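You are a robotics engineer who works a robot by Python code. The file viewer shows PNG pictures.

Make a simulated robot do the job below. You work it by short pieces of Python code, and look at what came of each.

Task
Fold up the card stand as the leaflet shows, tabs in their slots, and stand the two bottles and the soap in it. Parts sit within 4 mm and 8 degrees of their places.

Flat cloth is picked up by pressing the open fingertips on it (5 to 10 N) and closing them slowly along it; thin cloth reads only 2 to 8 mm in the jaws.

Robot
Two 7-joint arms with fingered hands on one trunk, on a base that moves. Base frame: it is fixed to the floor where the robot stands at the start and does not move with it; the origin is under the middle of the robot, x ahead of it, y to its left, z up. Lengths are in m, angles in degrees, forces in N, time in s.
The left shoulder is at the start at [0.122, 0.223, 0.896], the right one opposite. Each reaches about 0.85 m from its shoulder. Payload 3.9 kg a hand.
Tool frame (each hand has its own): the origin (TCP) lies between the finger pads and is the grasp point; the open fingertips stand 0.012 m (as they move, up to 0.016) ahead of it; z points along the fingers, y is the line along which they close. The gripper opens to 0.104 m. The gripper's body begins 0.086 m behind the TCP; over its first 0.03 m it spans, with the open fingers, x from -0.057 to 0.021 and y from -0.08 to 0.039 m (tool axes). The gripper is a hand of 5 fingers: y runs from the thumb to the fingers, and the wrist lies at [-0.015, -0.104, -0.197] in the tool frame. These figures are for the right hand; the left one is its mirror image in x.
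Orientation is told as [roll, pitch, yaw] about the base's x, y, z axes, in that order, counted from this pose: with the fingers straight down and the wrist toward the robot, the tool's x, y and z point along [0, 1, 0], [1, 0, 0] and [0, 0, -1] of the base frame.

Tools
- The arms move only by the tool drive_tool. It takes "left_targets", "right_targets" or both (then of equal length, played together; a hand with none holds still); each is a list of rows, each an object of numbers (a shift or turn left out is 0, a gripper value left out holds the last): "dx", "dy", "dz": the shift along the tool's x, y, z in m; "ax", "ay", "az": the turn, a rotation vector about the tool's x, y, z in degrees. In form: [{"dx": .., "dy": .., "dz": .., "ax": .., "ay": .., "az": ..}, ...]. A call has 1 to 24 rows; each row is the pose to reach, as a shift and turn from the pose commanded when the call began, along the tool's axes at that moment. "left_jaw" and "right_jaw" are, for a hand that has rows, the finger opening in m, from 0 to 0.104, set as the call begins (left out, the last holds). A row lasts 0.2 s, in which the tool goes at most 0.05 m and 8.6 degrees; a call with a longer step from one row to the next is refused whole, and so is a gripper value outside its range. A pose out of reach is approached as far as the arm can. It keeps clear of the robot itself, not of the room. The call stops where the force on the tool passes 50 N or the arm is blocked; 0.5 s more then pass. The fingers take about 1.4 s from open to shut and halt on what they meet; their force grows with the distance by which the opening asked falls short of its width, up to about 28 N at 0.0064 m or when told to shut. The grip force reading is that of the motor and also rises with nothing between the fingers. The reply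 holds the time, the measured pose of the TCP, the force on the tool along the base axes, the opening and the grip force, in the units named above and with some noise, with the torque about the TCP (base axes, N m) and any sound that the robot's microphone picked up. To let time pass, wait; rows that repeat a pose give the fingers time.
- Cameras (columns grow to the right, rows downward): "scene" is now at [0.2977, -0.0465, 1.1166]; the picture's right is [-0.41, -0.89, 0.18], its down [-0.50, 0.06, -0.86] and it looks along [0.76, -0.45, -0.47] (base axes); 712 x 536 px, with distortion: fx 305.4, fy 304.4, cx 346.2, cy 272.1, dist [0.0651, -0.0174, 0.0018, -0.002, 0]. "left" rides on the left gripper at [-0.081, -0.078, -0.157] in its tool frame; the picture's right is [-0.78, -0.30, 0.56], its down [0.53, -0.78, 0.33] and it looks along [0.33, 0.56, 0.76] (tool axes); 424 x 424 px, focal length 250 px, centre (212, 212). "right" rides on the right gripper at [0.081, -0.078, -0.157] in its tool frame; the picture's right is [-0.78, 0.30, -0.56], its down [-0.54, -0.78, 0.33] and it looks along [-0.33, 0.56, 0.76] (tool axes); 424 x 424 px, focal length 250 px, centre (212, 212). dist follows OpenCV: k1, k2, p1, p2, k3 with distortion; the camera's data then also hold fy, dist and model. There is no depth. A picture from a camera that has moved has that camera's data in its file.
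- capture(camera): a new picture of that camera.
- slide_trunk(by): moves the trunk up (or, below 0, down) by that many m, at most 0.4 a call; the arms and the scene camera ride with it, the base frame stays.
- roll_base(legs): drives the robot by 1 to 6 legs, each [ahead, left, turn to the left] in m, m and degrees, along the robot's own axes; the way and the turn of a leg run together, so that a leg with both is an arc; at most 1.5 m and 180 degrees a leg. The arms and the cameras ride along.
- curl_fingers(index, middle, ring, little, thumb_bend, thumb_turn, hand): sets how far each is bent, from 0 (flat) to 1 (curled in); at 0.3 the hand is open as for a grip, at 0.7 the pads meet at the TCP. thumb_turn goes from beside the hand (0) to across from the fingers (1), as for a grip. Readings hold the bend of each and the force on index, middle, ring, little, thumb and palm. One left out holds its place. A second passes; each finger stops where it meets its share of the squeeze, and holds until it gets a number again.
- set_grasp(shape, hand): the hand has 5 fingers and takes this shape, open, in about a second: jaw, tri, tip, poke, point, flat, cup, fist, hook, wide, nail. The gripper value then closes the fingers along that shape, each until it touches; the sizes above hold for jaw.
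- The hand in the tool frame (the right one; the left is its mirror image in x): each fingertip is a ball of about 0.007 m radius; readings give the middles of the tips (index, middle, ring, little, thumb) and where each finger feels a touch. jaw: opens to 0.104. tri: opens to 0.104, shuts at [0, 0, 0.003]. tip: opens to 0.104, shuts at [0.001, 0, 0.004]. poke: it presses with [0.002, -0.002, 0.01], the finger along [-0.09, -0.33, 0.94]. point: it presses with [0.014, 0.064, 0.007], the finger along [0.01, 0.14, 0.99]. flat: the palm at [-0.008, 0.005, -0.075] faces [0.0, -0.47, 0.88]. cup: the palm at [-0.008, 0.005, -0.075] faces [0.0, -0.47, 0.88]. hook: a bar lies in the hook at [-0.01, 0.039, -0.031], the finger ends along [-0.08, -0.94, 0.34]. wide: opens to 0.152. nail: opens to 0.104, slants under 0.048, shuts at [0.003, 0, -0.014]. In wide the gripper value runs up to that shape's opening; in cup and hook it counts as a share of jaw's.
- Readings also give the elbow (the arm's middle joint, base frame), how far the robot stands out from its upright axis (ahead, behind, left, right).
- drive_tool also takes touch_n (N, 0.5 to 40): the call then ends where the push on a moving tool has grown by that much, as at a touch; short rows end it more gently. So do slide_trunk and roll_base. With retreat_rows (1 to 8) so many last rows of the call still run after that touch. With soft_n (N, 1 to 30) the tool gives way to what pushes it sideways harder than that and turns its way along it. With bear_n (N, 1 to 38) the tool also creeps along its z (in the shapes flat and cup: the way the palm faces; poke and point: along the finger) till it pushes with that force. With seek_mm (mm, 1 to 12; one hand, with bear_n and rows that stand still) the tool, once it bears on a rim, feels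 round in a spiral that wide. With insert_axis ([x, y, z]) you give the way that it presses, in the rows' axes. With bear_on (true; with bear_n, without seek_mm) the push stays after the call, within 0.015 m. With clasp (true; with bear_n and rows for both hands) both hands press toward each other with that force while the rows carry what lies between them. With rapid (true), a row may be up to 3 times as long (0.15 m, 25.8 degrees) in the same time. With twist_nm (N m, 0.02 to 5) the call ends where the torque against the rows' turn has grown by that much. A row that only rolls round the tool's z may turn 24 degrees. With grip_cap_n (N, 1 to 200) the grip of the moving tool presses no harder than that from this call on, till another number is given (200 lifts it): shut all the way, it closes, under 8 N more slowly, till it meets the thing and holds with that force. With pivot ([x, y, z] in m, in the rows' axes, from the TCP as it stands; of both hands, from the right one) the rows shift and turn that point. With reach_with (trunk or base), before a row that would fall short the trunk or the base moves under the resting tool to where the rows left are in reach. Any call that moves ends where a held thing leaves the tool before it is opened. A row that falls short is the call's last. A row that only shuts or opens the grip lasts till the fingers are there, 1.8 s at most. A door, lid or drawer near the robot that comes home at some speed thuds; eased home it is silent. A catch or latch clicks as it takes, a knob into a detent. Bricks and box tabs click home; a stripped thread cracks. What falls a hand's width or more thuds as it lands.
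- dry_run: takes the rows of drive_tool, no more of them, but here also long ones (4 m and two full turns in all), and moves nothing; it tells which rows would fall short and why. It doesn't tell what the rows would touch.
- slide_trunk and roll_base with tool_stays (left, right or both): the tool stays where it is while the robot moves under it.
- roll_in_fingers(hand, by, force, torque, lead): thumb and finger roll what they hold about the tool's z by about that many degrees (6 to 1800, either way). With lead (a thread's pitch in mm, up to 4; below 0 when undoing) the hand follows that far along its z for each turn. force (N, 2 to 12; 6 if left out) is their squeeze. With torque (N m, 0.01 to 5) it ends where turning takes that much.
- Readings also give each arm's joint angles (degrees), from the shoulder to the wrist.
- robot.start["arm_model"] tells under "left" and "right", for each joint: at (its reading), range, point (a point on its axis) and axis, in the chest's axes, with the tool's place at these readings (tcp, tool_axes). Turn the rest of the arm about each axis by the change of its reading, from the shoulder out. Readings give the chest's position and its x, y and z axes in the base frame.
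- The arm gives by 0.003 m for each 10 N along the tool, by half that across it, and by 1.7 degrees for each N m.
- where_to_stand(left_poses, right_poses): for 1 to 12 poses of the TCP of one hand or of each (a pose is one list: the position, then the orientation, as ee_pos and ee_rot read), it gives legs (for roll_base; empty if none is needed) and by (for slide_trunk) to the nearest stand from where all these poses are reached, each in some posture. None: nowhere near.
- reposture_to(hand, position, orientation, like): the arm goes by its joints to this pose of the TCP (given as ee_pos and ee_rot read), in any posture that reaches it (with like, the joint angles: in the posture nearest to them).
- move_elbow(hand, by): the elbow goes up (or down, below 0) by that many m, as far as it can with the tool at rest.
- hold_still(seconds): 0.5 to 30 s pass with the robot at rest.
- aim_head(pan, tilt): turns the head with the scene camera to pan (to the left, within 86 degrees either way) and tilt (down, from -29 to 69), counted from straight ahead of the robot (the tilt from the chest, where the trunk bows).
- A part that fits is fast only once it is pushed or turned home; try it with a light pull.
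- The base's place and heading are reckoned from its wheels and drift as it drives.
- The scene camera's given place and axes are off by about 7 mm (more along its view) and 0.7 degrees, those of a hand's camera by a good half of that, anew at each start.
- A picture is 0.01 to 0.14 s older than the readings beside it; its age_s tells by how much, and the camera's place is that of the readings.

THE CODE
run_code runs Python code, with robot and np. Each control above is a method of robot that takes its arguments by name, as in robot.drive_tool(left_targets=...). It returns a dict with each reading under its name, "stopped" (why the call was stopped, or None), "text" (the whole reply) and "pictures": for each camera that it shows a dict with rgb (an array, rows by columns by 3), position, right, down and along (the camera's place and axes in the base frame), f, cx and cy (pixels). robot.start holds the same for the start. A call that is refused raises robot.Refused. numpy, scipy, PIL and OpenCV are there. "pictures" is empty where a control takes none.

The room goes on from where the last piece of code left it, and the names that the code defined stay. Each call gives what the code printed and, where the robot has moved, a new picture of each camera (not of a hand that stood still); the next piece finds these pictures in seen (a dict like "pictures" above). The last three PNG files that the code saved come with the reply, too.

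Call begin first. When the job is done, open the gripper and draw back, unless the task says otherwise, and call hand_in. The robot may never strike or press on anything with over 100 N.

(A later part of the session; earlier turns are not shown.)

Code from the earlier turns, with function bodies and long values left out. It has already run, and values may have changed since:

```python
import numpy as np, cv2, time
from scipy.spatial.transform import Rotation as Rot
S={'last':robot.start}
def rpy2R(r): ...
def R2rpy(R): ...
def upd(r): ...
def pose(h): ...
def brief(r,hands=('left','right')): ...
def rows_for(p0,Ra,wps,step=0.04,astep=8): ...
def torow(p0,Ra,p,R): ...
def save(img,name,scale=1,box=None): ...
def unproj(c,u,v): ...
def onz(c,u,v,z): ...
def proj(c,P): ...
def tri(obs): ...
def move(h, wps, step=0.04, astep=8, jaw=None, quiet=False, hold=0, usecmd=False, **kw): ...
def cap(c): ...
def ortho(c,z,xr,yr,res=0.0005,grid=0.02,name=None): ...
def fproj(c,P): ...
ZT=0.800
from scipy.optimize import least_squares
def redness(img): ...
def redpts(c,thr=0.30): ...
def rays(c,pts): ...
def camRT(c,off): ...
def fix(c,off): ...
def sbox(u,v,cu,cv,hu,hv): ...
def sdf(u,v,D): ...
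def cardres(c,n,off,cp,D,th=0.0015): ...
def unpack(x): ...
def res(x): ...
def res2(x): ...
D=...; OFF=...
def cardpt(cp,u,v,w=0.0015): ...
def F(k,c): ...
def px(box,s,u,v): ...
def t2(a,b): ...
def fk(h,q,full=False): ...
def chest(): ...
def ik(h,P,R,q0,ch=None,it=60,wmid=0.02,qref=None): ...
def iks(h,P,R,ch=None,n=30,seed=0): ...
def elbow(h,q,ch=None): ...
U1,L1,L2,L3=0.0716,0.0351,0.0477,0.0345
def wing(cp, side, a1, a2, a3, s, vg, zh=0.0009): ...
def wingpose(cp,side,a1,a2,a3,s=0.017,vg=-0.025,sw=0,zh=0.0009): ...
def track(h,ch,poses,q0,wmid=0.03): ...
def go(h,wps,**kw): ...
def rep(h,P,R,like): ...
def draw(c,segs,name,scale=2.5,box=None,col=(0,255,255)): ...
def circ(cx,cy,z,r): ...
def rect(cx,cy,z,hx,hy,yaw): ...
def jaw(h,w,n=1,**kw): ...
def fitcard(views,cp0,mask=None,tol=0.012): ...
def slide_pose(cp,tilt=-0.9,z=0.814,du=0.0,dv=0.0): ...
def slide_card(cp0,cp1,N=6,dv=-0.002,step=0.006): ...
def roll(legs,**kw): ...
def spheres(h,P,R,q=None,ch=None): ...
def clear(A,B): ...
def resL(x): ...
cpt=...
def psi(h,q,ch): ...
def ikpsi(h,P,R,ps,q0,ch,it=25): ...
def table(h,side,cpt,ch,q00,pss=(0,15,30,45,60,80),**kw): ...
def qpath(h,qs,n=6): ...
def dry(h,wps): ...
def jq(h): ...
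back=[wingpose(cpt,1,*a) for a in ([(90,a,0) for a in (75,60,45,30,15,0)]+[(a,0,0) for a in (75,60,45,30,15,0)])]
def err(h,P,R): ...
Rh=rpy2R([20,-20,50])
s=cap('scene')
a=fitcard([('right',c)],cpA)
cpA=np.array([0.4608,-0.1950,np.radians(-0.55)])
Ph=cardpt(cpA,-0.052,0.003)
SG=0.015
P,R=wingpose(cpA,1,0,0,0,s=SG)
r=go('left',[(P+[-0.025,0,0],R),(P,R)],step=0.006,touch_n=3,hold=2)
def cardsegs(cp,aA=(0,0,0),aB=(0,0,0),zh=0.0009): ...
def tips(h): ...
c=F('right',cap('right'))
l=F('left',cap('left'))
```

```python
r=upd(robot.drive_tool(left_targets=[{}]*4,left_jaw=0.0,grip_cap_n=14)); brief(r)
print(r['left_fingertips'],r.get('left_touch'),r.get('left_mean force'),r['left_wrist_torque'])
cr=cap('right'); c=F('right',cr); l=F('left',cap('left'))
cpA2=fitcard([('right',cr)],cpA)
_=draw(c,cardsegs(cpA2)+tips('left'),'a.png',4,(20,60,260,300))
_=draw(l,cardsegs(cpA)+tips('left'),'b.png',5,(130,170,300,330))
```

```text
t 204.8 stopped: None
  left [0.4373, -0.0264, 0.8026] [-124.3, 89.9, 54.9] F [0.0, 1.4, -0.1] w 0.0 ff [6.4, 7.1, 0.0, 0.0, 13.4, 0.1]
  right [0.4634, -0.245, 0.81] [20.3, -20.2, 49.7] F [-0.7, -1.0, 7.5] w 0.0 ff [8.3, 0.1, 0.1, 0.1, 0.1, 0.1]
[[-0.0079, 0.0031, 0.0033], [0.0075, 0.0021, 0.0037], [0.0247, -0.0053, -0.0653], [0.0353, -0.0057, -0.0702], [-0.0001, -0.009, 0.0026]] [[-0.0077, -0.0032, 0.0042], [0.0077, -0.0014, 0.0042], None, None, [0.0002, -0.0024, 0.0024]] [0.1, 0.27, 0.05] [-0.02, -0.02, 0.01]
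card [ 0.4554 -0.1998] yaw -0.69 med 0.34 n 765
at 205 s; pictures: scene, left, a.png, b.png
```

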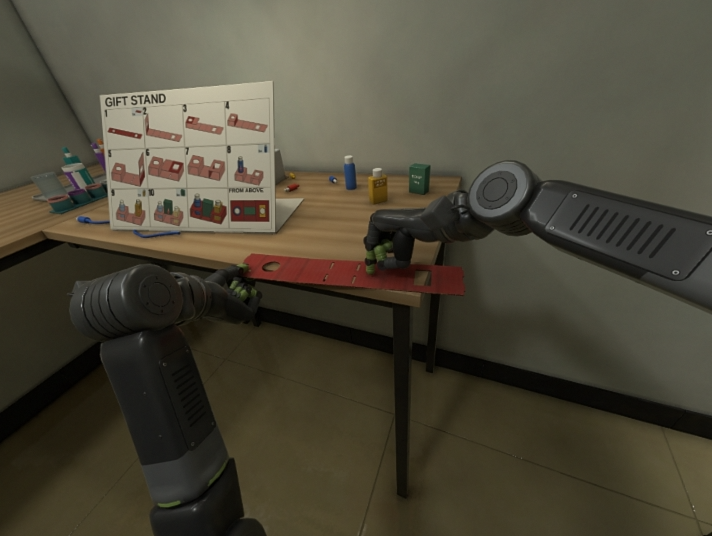

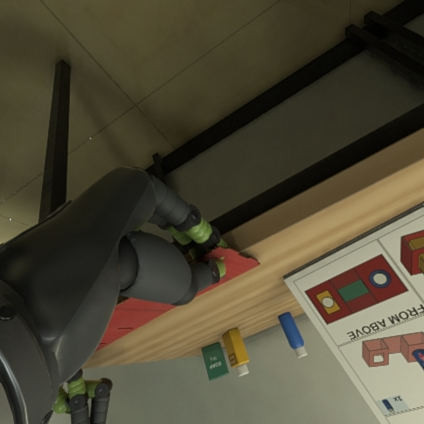

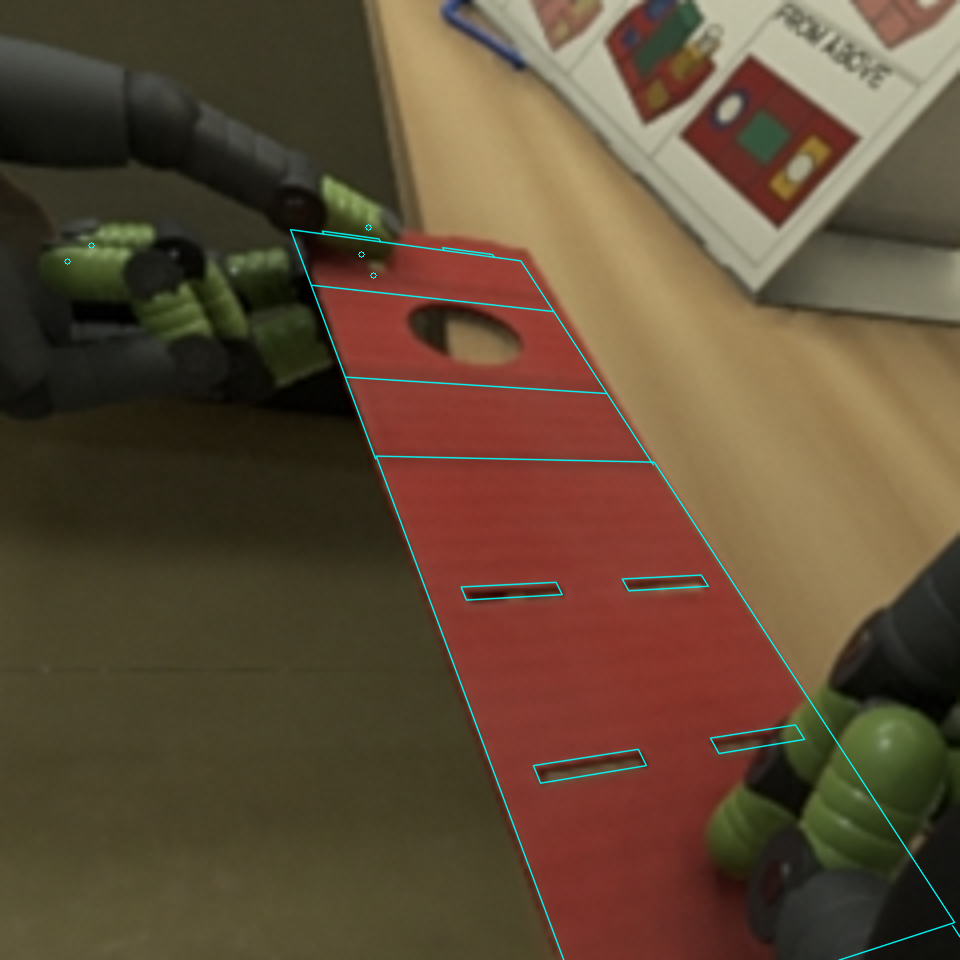

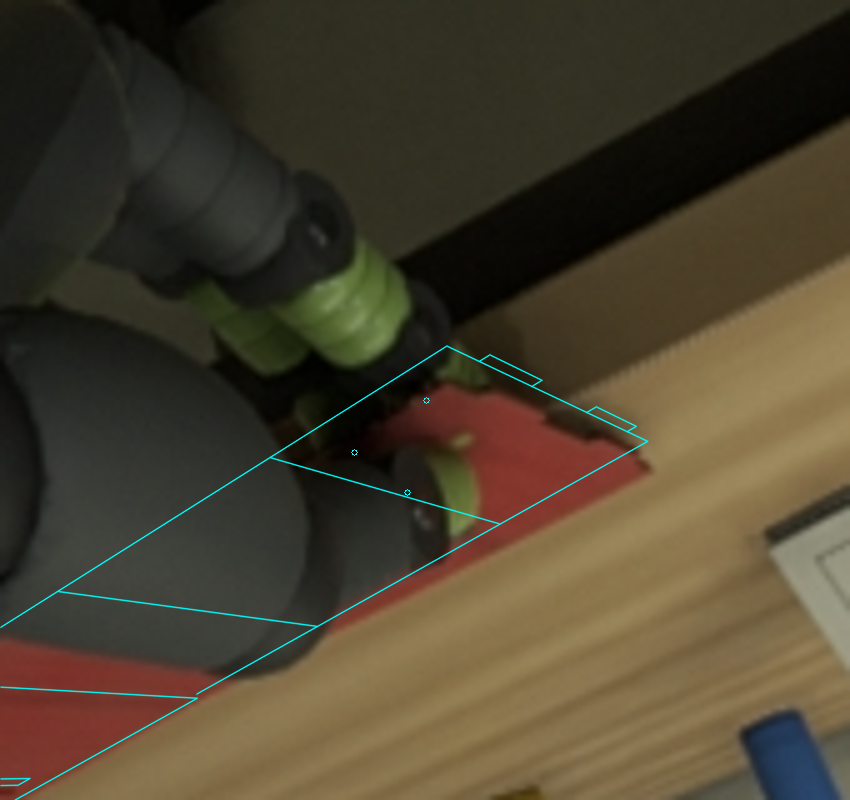

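```python
s=cap('scene'); fitcard([('scene',s)],cpA)
for i in range(2):
    cr=cap('right'); print(cr['position'],cr['along'],S['last']['right_ee_pos'],S['last']['right_ee_rot'])
# 6-dof fit of camera to the base part of the card
def fitcam(k,c,cp,umin=-0.16,umax=0.07):
    n=rays(c,redpts(c)); o,M=camRT(c,OFF[k]); d=n@M.T; t=(ZT-o[2])/np.minimum(d[:,2],-1e-3); Pp=o[:2]+d[:,:2]*t[:,None]-cp[:2]
    u=-Pp[:,0]*np.sin(cp[2])+Pp[:,1]*np.cos(cp[2]); e=cardres(c,n,OFF[k],cp,D)
    n=n[(u>umin)&(u<umax)&(np.abs(e)<0.009)]
    f=lambda x: np.r_[cardres(c,n,OFF[k]+x,cp,D)*1000,x/np.array([.004]*3+[.012]*3)*0.3]
    x=np.zeros(6)
    for fs in (4,1.5,0.4): x=least_squares(f,x,loss='cauchy',f_scale=fs,x_scale=0.001).x
    o2,M2=camRT(c,OFF[k]+x)
    print('cam shift',(o2-o)*1000,'rot',np.degrees(Rot.from_matrix(M2@M.T).as_rotvec()),'med %.2f'%np.median(np.abs(f(x))))
    return fix(c,OFF[k]+x)
c=fitcam('right',cr,cpA)
print('leaflet corner',onz(c,20+760/4,60+299/4,ZT),onz(F('right',cr),20+760/4,60+299/4,ZT))
_=draw(c,cardsegs(cpA)+tips('left'),'a.png',4,(20,60,260,300))
_=draw(F('scene',s),cardsegs(cpA)+tips('left')+tips('right'),'b.png',4,(220,200,480,320))
```

```text
card [ 0.4568 -0.2013] yaw -0.78 med 1.14 n 511
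[ 0.3596 -0.3327  0.9482] [ 0.5613  0.5829 -0.5874] [0.4634, -0.245, 0.81] [20.3, -20.2, 49.7]
[ 0.3596 -0.3327  0.9482] [ 0.5613  0.5829 -0.5874] [0.4634, -0.245, 0.81] [20.3, -20.2, 49.7]
cam shift [6.7302 4.4481 2.2733] rot [-0.0006  0.736   0.0228] med 0.18
leaflet corner [ 0.5919 -0.0139  0.8   ] [ 0.588  -0.0171  0.8   ]
at 205 s; pictures: a.png, b.png
```

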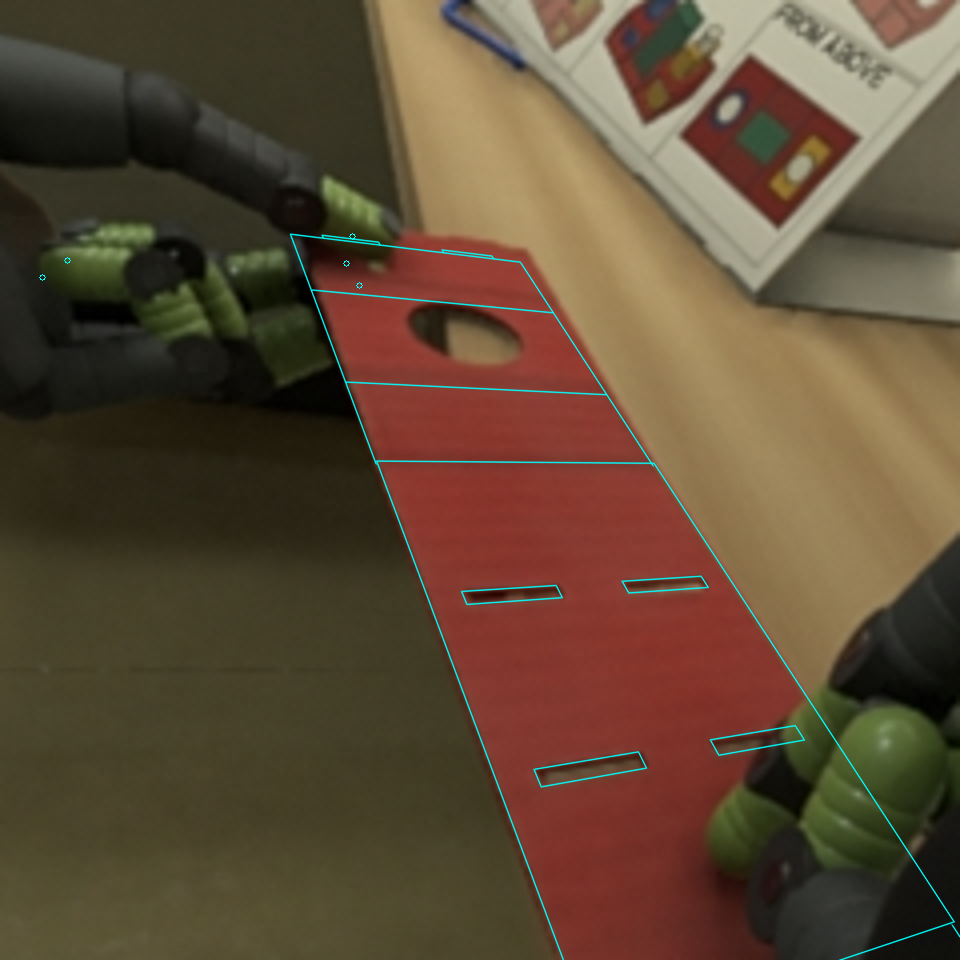

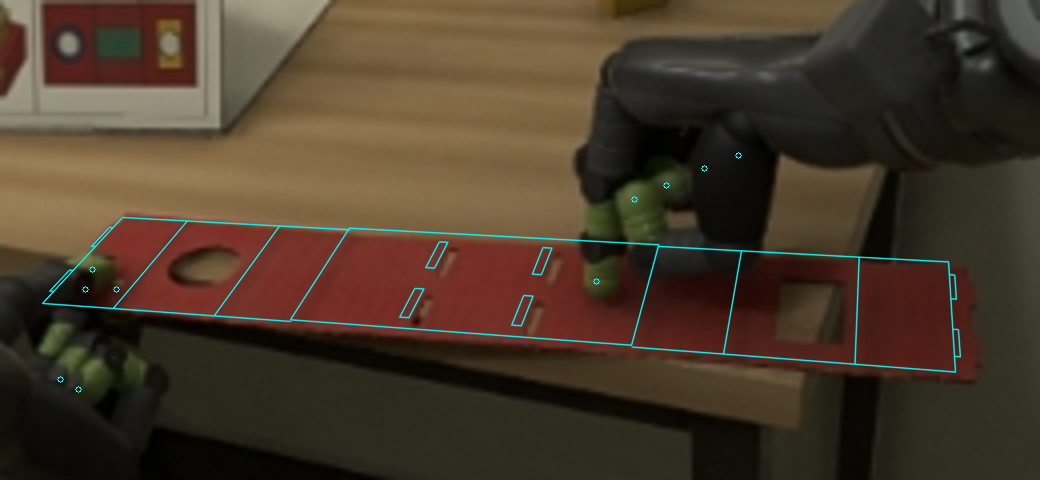

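```python
r=upd(robot.drive_tool(left_targets=[{}]*2,left_jaw=0.025)); brief(r)
cr=cap('right'); cpA=fitcard([('right',cr)],cpA2)
SG=0.014
P,R=wingpose(cpA,1,0,0,0,s=SG,vg=-0.023); P[2]-=0.0012
r=move('left',[(P,R)],step=0.003,hold=2); print(err('left',P,R)); brief(r,('right',))
cr=cap('right'); cpA=fitcard([('right',cr)],cpA)
r=upd(robot.drive_tool(left_targets=[{}]*4,left_jaw=0.0,grip_cap_n=14)); brief(r)
print(r['left_fingertips'],r.get('left_touch'),r.get('left_mean force'),r['left_wrist_torque'])
cr=cap('right'); c=F('right',cr); l=F('left',cap('left'))
cpA=fitcard([('right',cr)],cpA); fitcard([('scene',cap('scene'))],cpA)
_=draw(c,cardsegs(cpA)+tips('left'),'a.png',4,(20,60,260,300))
_=draw(l,cardsegs(cpA)+tips('left'),'b.png',5,(130,170,300,330))
```

```text
t 206.7 stopped: None
  left [0.4375, -0.0264, 0.8021] [-119.9, 90.0, 59.5] F [-0.1, -0.3, 0.5] w 0.0237 ff [0.0, 0.0, 0.0, 0.1, 0.0, 0.0]
  right [0.4639, -0.2449, 0.8105] [20.3, -20.2, 49.7] F [0.4, 2.2, 8.2] w 0.0 ff [7.8, 0.1, 0.0, 0.0, 0.1, 0.0]
card [ 0.4545 -0.2001] yaw -0.69 med 0.37 n 783
t 208.1 stopped: None
  left [0.4341, -0.0303, 0.7997] [-117.1, 89.9, 62.4] F [-0.3, -0.5, -0.1] w 0.0237 ff [0.0, 0.0, 0.0, 0.0, 0.0, 0.0]
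(array([ 0.6,  1.1, -0. ]), array([ 0.1, -0. ,  0.2]))
t 208.1 stopped: None
  right [0.4628, -0.2448, 0.8093] [20.3, -20.1, 49.7] F [0.5, 0.8, 8.4] w 0.0 ff [8.2, 0.0, 0.0, 0.0, 0.0, 0.1]
card [ 0.4546 -0.1993] yaw -0.69 med 0.42 n 790
t 210.1 stopped: None
  left [0.4341, -0.0301, 0.8001] [-125.2, 90.0, 54.3] F [0.5, -0.3, 0.8] w 0.0 ff [8.8, 5.5, 0.0, 0.0, 14.3, 0.1]
  right [0.4623, -0.2451, 0.8095] [20.3, -20.1, 49.7] F [-0.3, -0.1, 8.3] w 0.0 ff [8.6, 0.1, 0.0, 0.0, 0.0, 0.1]
[[-0.01, 0.0025, 0.004], [0.0093, 0.0042, 0.0024], [0.0247, -0.007, -0.0619], [0.0354, -0.0078, -0.0675], [0.0002, -0.0071, 0.0022]] [[-0.0094, -0.0019, 0.0037], [0.0088, -0.0002, 0.0029], None, None, [0.0007, -0.003, 0.0024]] [0.02, 0.21, 0.1] [-0.04, -0.03, 0.02]
card [ 0.4545 -0.2006] yaw -0.59 med 0.29 n 737
card [ 0.4555 -0.2017] yaw -0.49 med 0.87 n 510
at 210 s; pictures: scene, left, a.png, b.png
```

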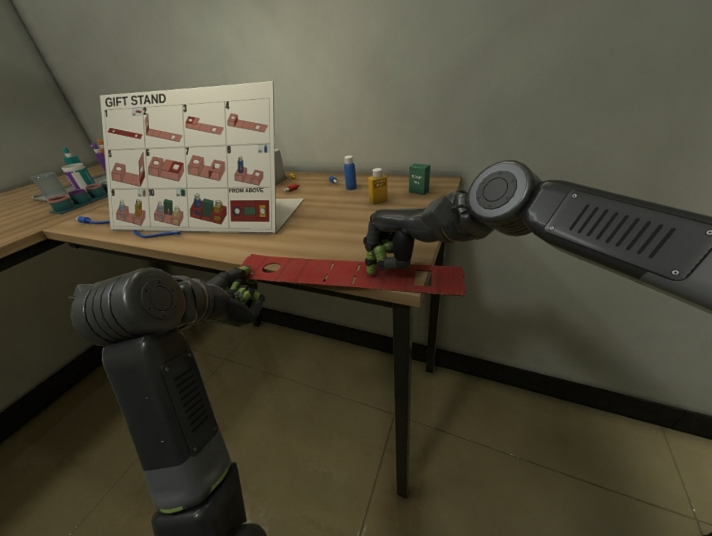

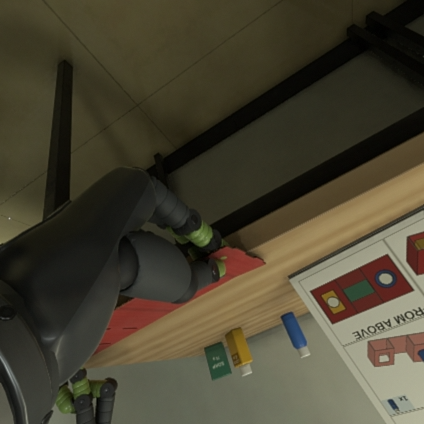

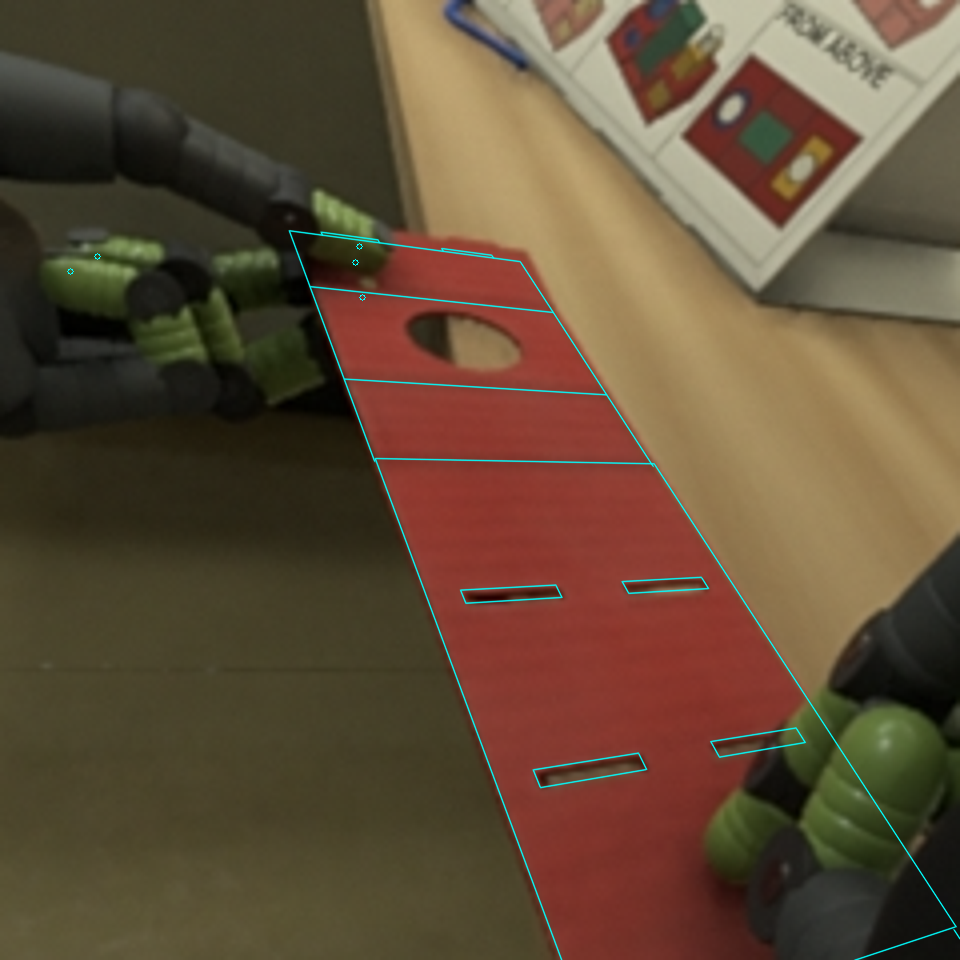

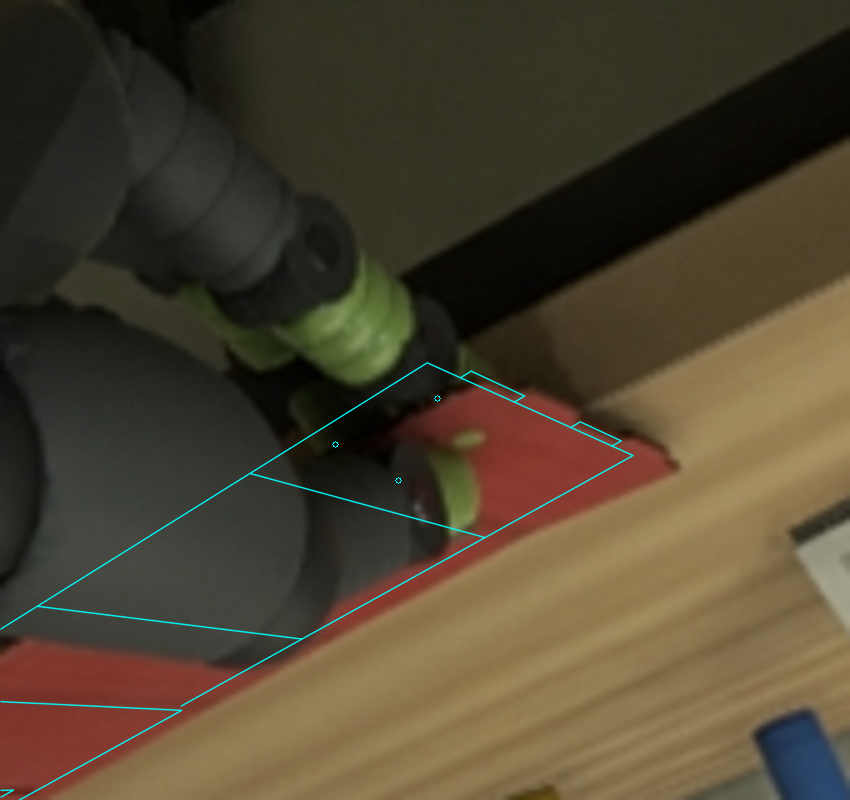

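```python
G={'s':0.0148,'vg':-0.022,'ny':0.002,'tilt':4.0}
def gp(cp,side,a,dP=(0,0,0),g=None):
    g=g or G
    P,d,n,ev=wing(cp,side,*a,g['s'],g['vg'])
    _,d2,n2,_=wing(cp,side,a[0],a[1],a[2]-g['tilt'],g['s'],g['vg'])
    y=-n2; return P-n*g['ny']+np.array(dP),np.stack([np.cross(y,ev),y,ev],1)
print(err('left',*gp(cpA,1,(0,1,4))))
def fold(h,side,cp,a0,a1,dP0=(0,0,0),dP1=None,dstep=3,**kw):
    a0=np.array(a0,float);a1=np.array(a1,float);n=max(1,int(np.ceil(max(np.abs(a1-a0).max(),abs((a1-a0).sum()))/dstep)))
    dP0=np.array(dP0,float);dP1=dP0 if dP1 is None else np.array(dP1,float)
    n=max(n,int(np.ceil(np.linalg.norm(dP1-dP0)/0.001)))
    w=[gp(cp,side,a0+(a1-a0)*t,dP0+(dP1-dP0)*t) for t in np.linspace(0,1,n+1)[1:]]
    r=move(h,w,usecmd=True,quiet=True,hold=2,**kw)
    o='right' if h=='left' else 'left'
    print(tuple(np.round(a1,1).tolist()),'stop:',r['stopped'],*err(h,*w[-1]),'F',r.get(h+'_mean force',r[h+'_wrist_force']),'T',r[h+'_wrist_torque'],'ff',r[h+'_finger forces'],'| hold',r[o+'_wrist_force'],r[o+'_finger forces'][0])
    for l in r['text'].split('\n'):
        if 'sound' in l or 'click' in l or 'heard' in l: print('   ',l)
    return r
def look(cp,aA=(0,0,0),aB=(0,0,0),cam='right',box=(20,20,280,300),name='a.png',refit=True,sc_=4):
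    cr=cap(cam)
    if refit: cp=fitbase(cam,cr,cp)
    c=F(cam,cr); S['c']=c; draw(c,cardsegs(cp,aA,aB),name,sc_,box); return cp
def fitbase(k,c,cp,umin=-0.19,umax=0.04,tol=0.006):
    n=rays(c,redpts(c)); o,M=camRT(c,OFF[k]); d=n@M.T; t=(ZT-o[2])/np.minimum(d[:,2],-1e-3); Pp=o[:2]+d[:,:2]*t[:,None]-cp[:2]
    u=-Pp[:,0]*np.sin(cp[2])+Pp[:,1]*np.cos(cp[2]); e=cardres(c,n,OFF[k],cp,D)
    umin,umax=S.get('urange',(umin,umax))
    n=n[(u>umin)&(u<umax)&(np.abs(e)<tol)]
    f=lambda x: cardres(c,n,OFF[k],x,D)*1000
    x=np.array(cp,float)
    for fs in (3,1.5,0.4): x=least_squares(f,x,loss='cauchy',f_scale=fs,x_scale=0.001).x
    print('  base',x[:2],'yaw %.2f'%np.degrees(x[2]),'med %.2f n %d'%(np.median(np.abs(f(x))),len(n))); return x
aa=(0,1,4)
for a in ((15,6,5),(30,9,6),(45,11,7)):
    r=fold('left',1,cpA,aa,a,touch_n=6); aa=a
    if r['stopped']: break
cpx=look(cpA,aa)
```

```text
(array([-0.2,  1. , -0.9]), array([-1. ,  0. ,  0.1]))
(15.0, 6.0, 5.0) stop: None [-0.1  0.2  0.5] [0.1 0.1 0.2] F [-0.02, -1.36, -0.41] T [-0.03, 0.03, 0.02] ff [8.8, 5.6, 0.0, 0.0, 14.4, 0.1] | hold [-1.4, 1.0, 7.4] 8.3
(30.0, 9.0, 6.0) stop: None [-0.8  1.  -0.3] [0.1 0.1 0.1] F [-0.24, 0.05, -0.57] T [-0.03, 0.01, 0.02] ff [8.7, 5.9, 0.0, 0.0, 14.6, 0.0] | hold [-0.9, 0.5, 8.3] 8.4
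(45.0, 11.0, 7.0) stop: None [-1.6  0.7  1. ] [ 0.3 -0.2  0.1] F [0.35, -0.03, -0.23] T [-0.02, -0.02, 0.0] ff [8.5, 5.8, 0.0, 0.0, 14.1, 0.0] | hold [-3.0, -2.5, 7.8] 8.4
  base [ 0.4542 -0.1999] yaw -0.06 med 0.23 n 551
at 216 s; pictures: scene, left, a.png
```

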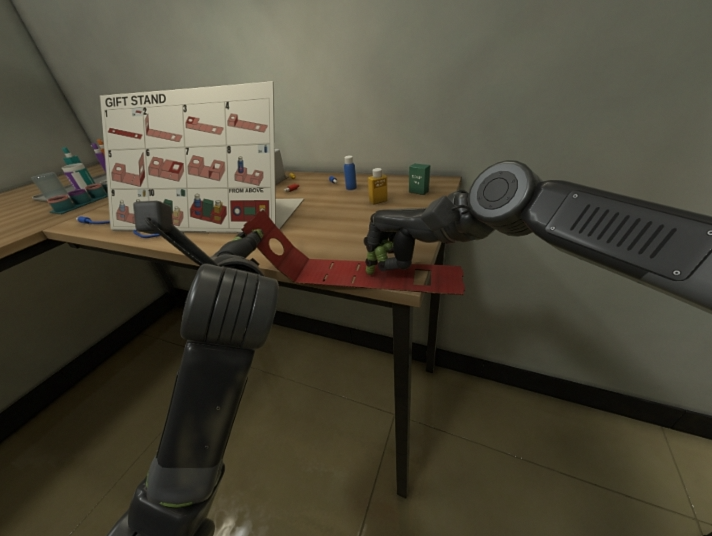

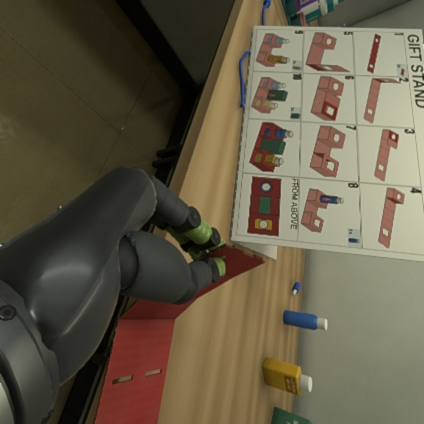

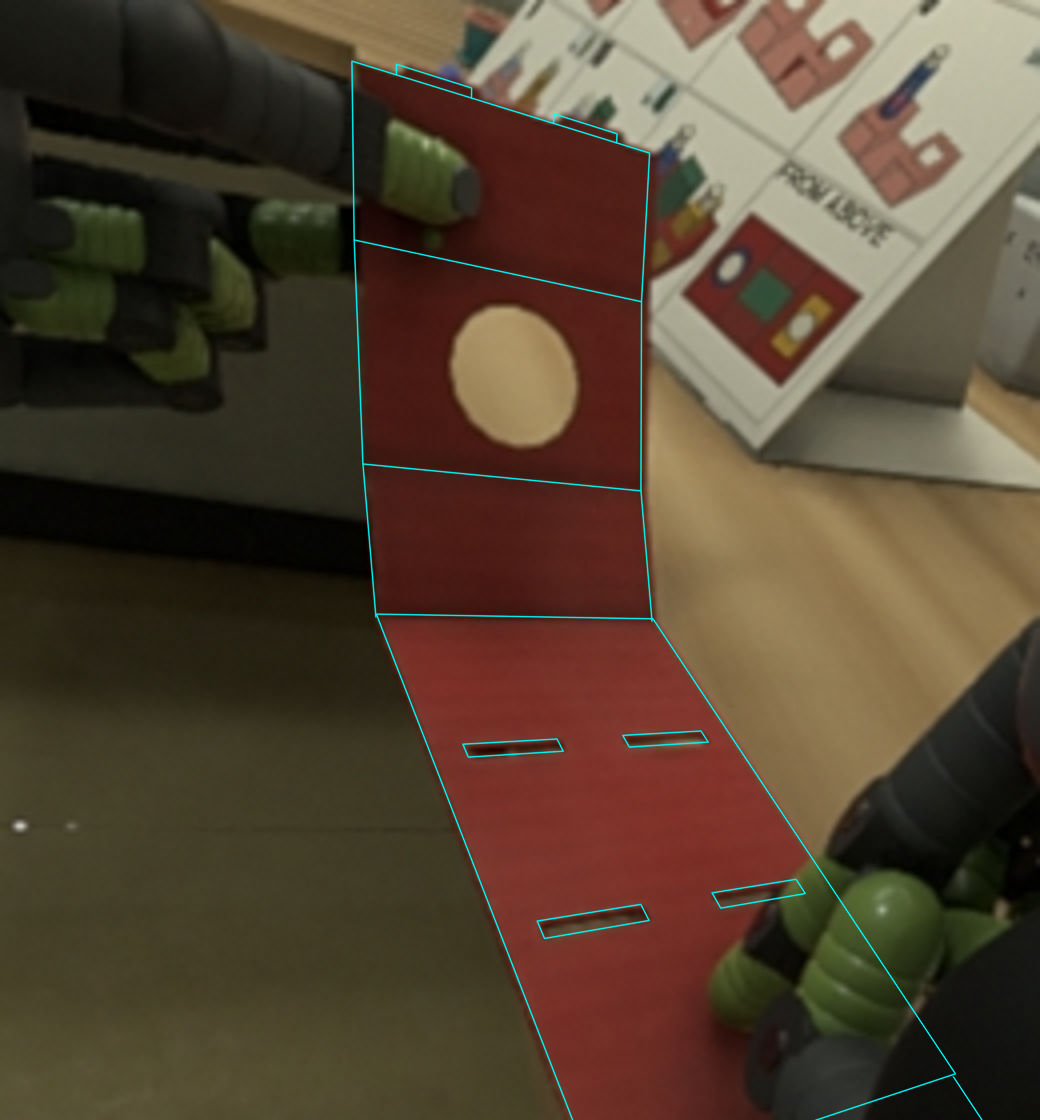

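```python
for a in ((60,10,6),(76,8,5),(92,6,4)):
    r=fold('left',1,cpA,aa,a,touch_n=6); aa=a
    if r['stopped']: break
cpx=look(cpA,aa,box=(20,0,280,280)); jq('left')
```

```text
(60.0, 10.0, 6.0) stop: None [-0.5  0.9  0.6] [-0.1  0.2 -0.1] F [0.6, 0.7, 0.82] T [-0.02, 0.02, 0.04] ff [8.5, 6.1, 0.0, 0.0, 14.2, 0.1] | hold [-0.8, -1.8, 9.3] 8.6
(76.0, 8.0, 5.0) stop: None [-0.2  0.1 -0.7] [-0.2  0.1  0.4] F [0.14, -0.07, -1.8] T [0.0, 0.01, 0.05] ff [8.6, 5.8, 0.0, 0.1, 14.4, 0.0] | hold [3.0, 2.0, 9.4] 8.7
(92.0, 6.0, 4.0) stop: None [-0.4  1.8 -0.7] [-0.  -0.3  0.1] F [-0.29, 0.08, -1.13] T [-0.04, -0.02, 0.05] ff [8.7, 5.6, 0.0, 0.0, 14.4, 0.0] | hold [0.8, 1.1, 8.4] 7.7
  base [ 0.4548 -0.2025] yaw -1.23 med 0.27 n 466
  q [70.0, 19.2, -38.6, 112.7, -43.9, -92.3, 133.5] elbow [0.1013, -0.0343, 0.6863] psi 39
at 223 s; pictures: scene, left, a.png
```

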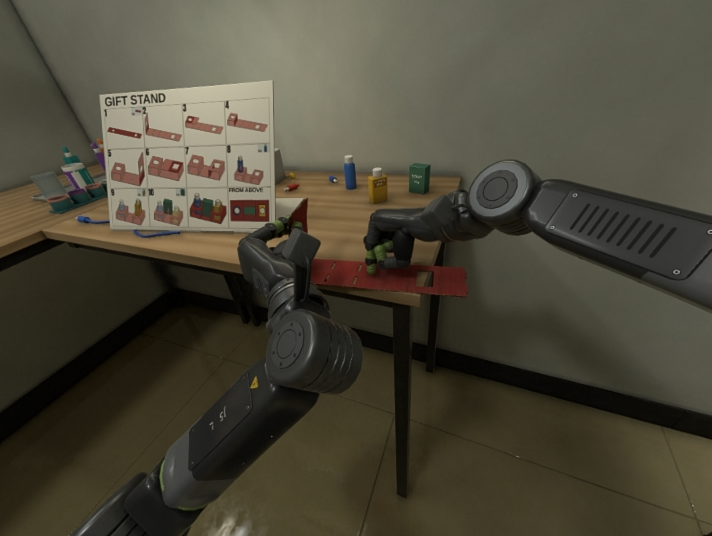

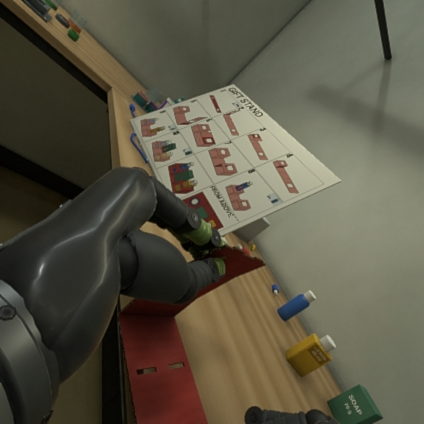

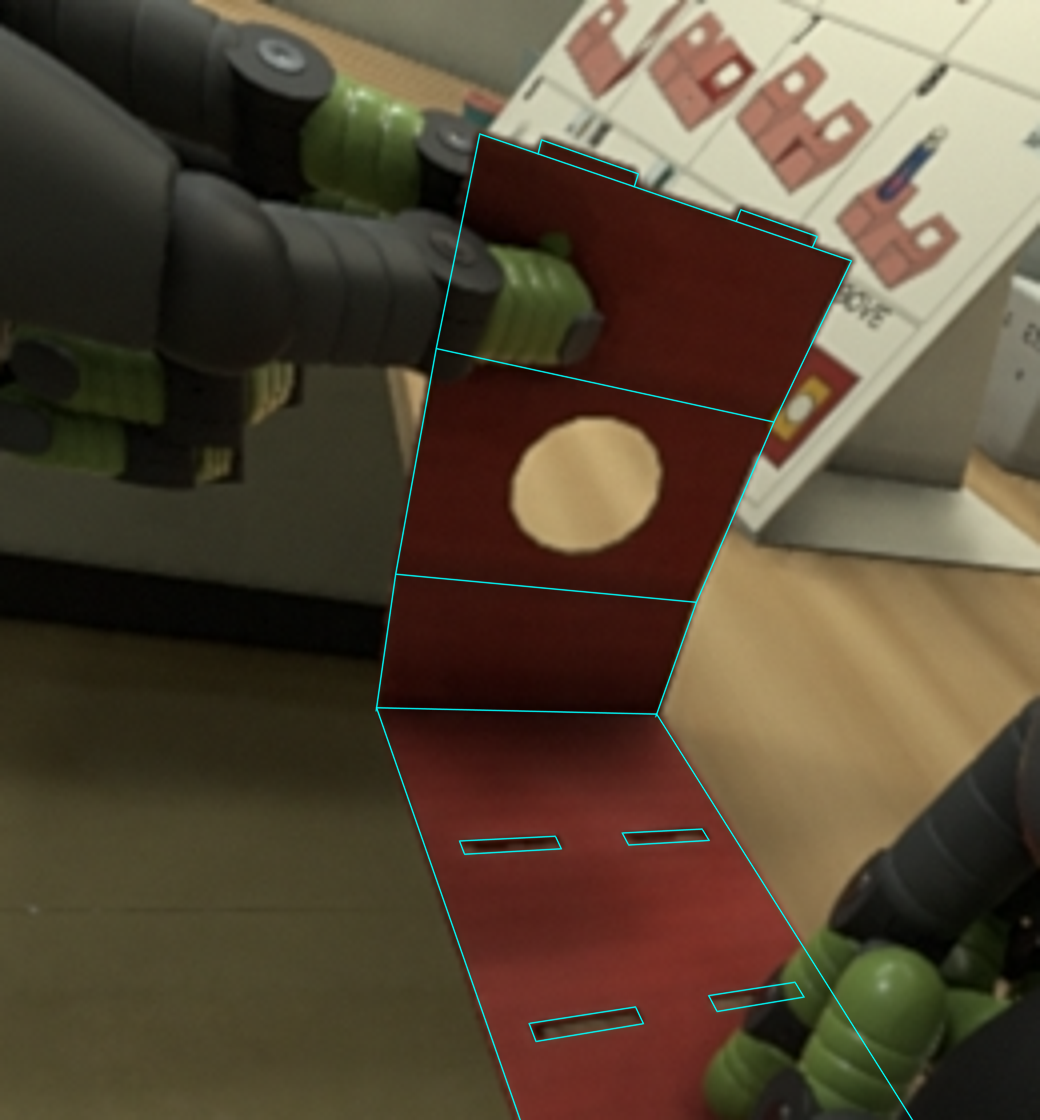

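```python
r=upd(robot.drive_tool(left_targets=[{}]*5,left_jaw=0.07)); brief(r)
r=upd(robot.hold_still(seconds=1.0)); brief(r)
cpx=look(cpx,aa,box=(20,0,280,280))
```

```text
t 225.2 stopped: None
  left [0.4333, -0.138, 0.8986] [-90.3, -8.1, 89.6] F [0.6, -0.1, 0.6] w 0.0667 ff [0.2, 0.1, 0.0, 0.1, 0.0, 0.0]
  right [0.4623, -0.247, 0.8111] [20.3, -20.1, 49.6] F [-1.3, -0.9, 7.9] w 0.0 ff [8.4, 0.0, 0.1, 0.1, 0.0, 0.0]
t 226.2 stopped: None
  left [0.4333, -0.138, 0.8986] [-90.3, -8.1, 89.6] F [-0.2, 0.3, -0.2] w 0.0667 ff [0.1, 0.0, 0.0, 0.0, 0.0, 0.0]
  right [0.4623, -0.247, 0.8111] [20.3, -20.1, 49.6] F [-1.2, -1.2, 7.8] w 0.0 ff [8.3, 0.1, 0.0, 0.0, 0.0, 0.0]
  base [ 0.4524 -0.2026] yaw -1.22 med 0.28 n 560
at 226 s; pictures: scene, left, a.png
```

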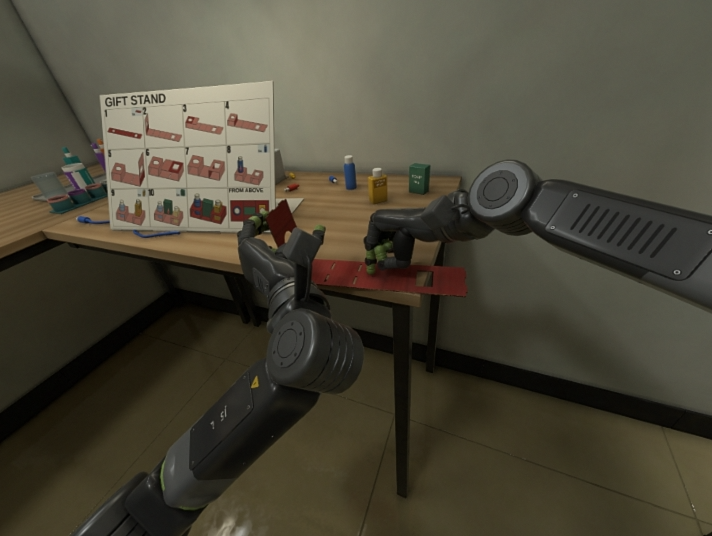

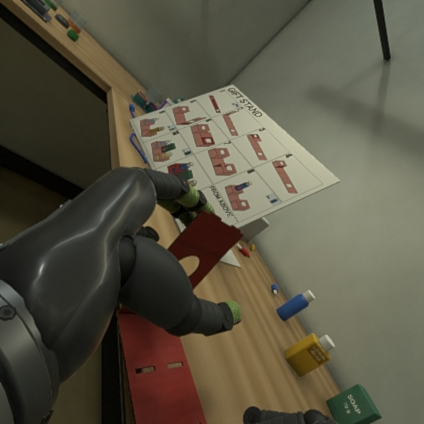

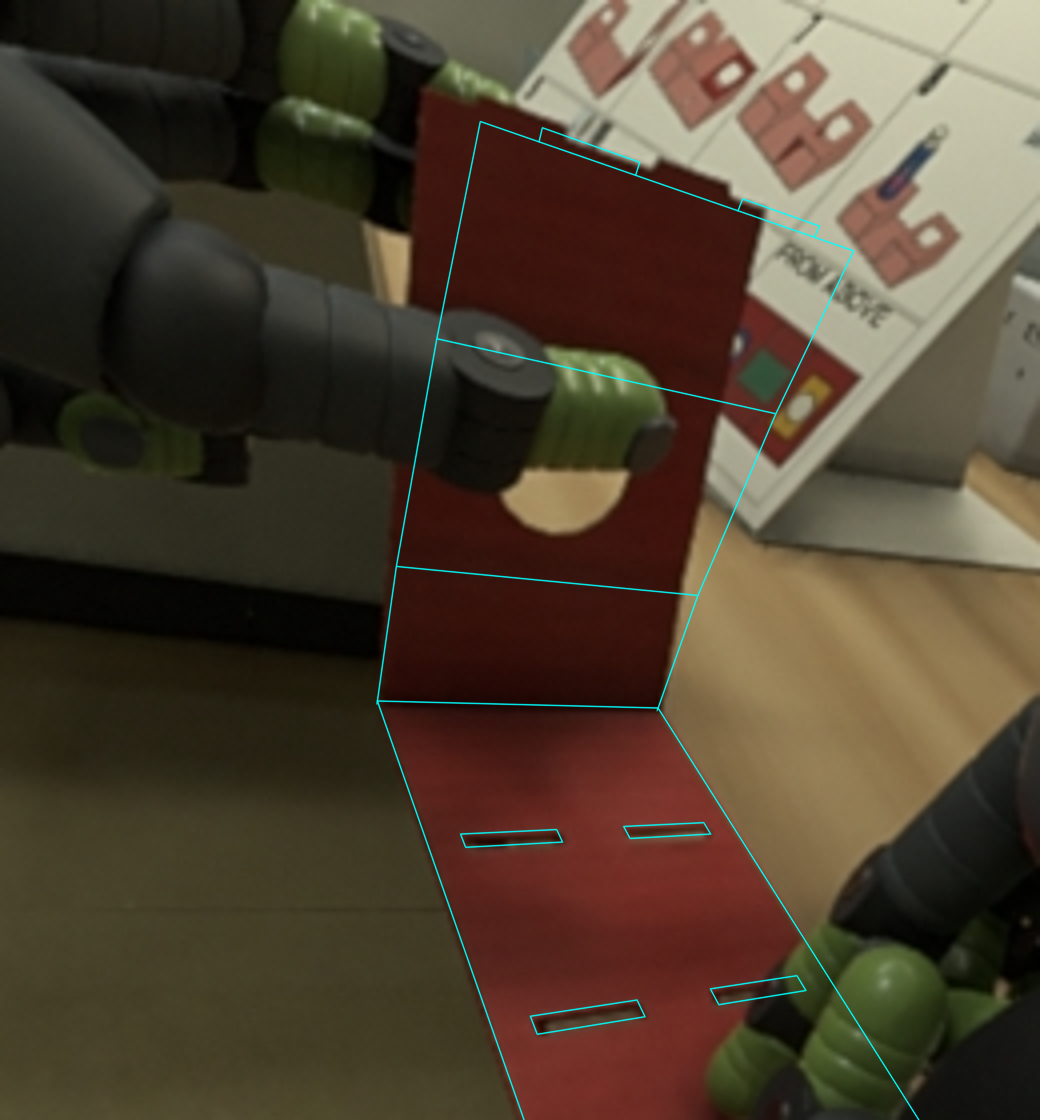

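```python
cpA=np.array([0.4548,-0.2025,np.radians(-1.0)])
r=fold('left',1,cpA,aa,(72,3,4),touch_n=6); aa=(72,3,4)
r=upd(robot.hold_still(seconds=1.0))
def redmask(c,box=None):
    f=c['rgb'].astype(np.float32)+3
    return np.clip(((f[...,0]/np.maximum(f[...,1],f[...,2]))-1.55)/0.5,0,1)
def polys(cp,aA,aB):
    segs=cardsegs(cp,aA,aB); P=[segs[0][:4]]
    for k in (1,8): P+=segs[k:k+3]+[segs[k+3],segs[k+5]]
    holes=[]
    for side,k in ((1,1),(-1,8)):
        q=segs[k+1]; cen=q.mean(0); d=(q[1]-q[0])/np.linalg.norm(q[1]-q[0]); e=(q[0]-q[3])/np.linalg.norm(q[0]-q[3])
        if side==1:
            t=np.linspace(0,2*np.pi,33); holes.append(cen+0.0163*(np.outer(np.cos(t),d)+np.outer(np.sin(t),e)))
        else: holes.append(np.array([cen+a_*0.0128*d+b_*0.0209*e for a_,b_ in ((1,1),(1,-1),(-1,-1),(-1,1),(1,1))]))
    return P,holes
cr=F('right',cap('right')); cl=F('left',cap('left')); cs=F('scene',cap('scene'))
_=draw(cr,cardsegs(cpA,(72,0,0)),'a.png',4,(20,0,280,280))
_=draw(cl,cardsegs(cpA,(72,0,0)),'b.png',4,(80,170,320,424))
_=draw(cs,cardsegs(cpA,(72,0,0)),'c.png',6,(220,170,380,300))
```

```text
(72.0, 3.0, 4.0) stop: None [0.1 0.5 0.9] [ 0.  0. -0.] F [0.26, -0.03, -0.05] T [0.03, 0.01, 0.0] ff [0.1, 0.1, 0.0, 0.0, 0.1, 0.0] | hold [-1.4, -0.5, 9.3] 8.4
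at 230 s; pictures: scene, left, a.png, b.png, c.png
```

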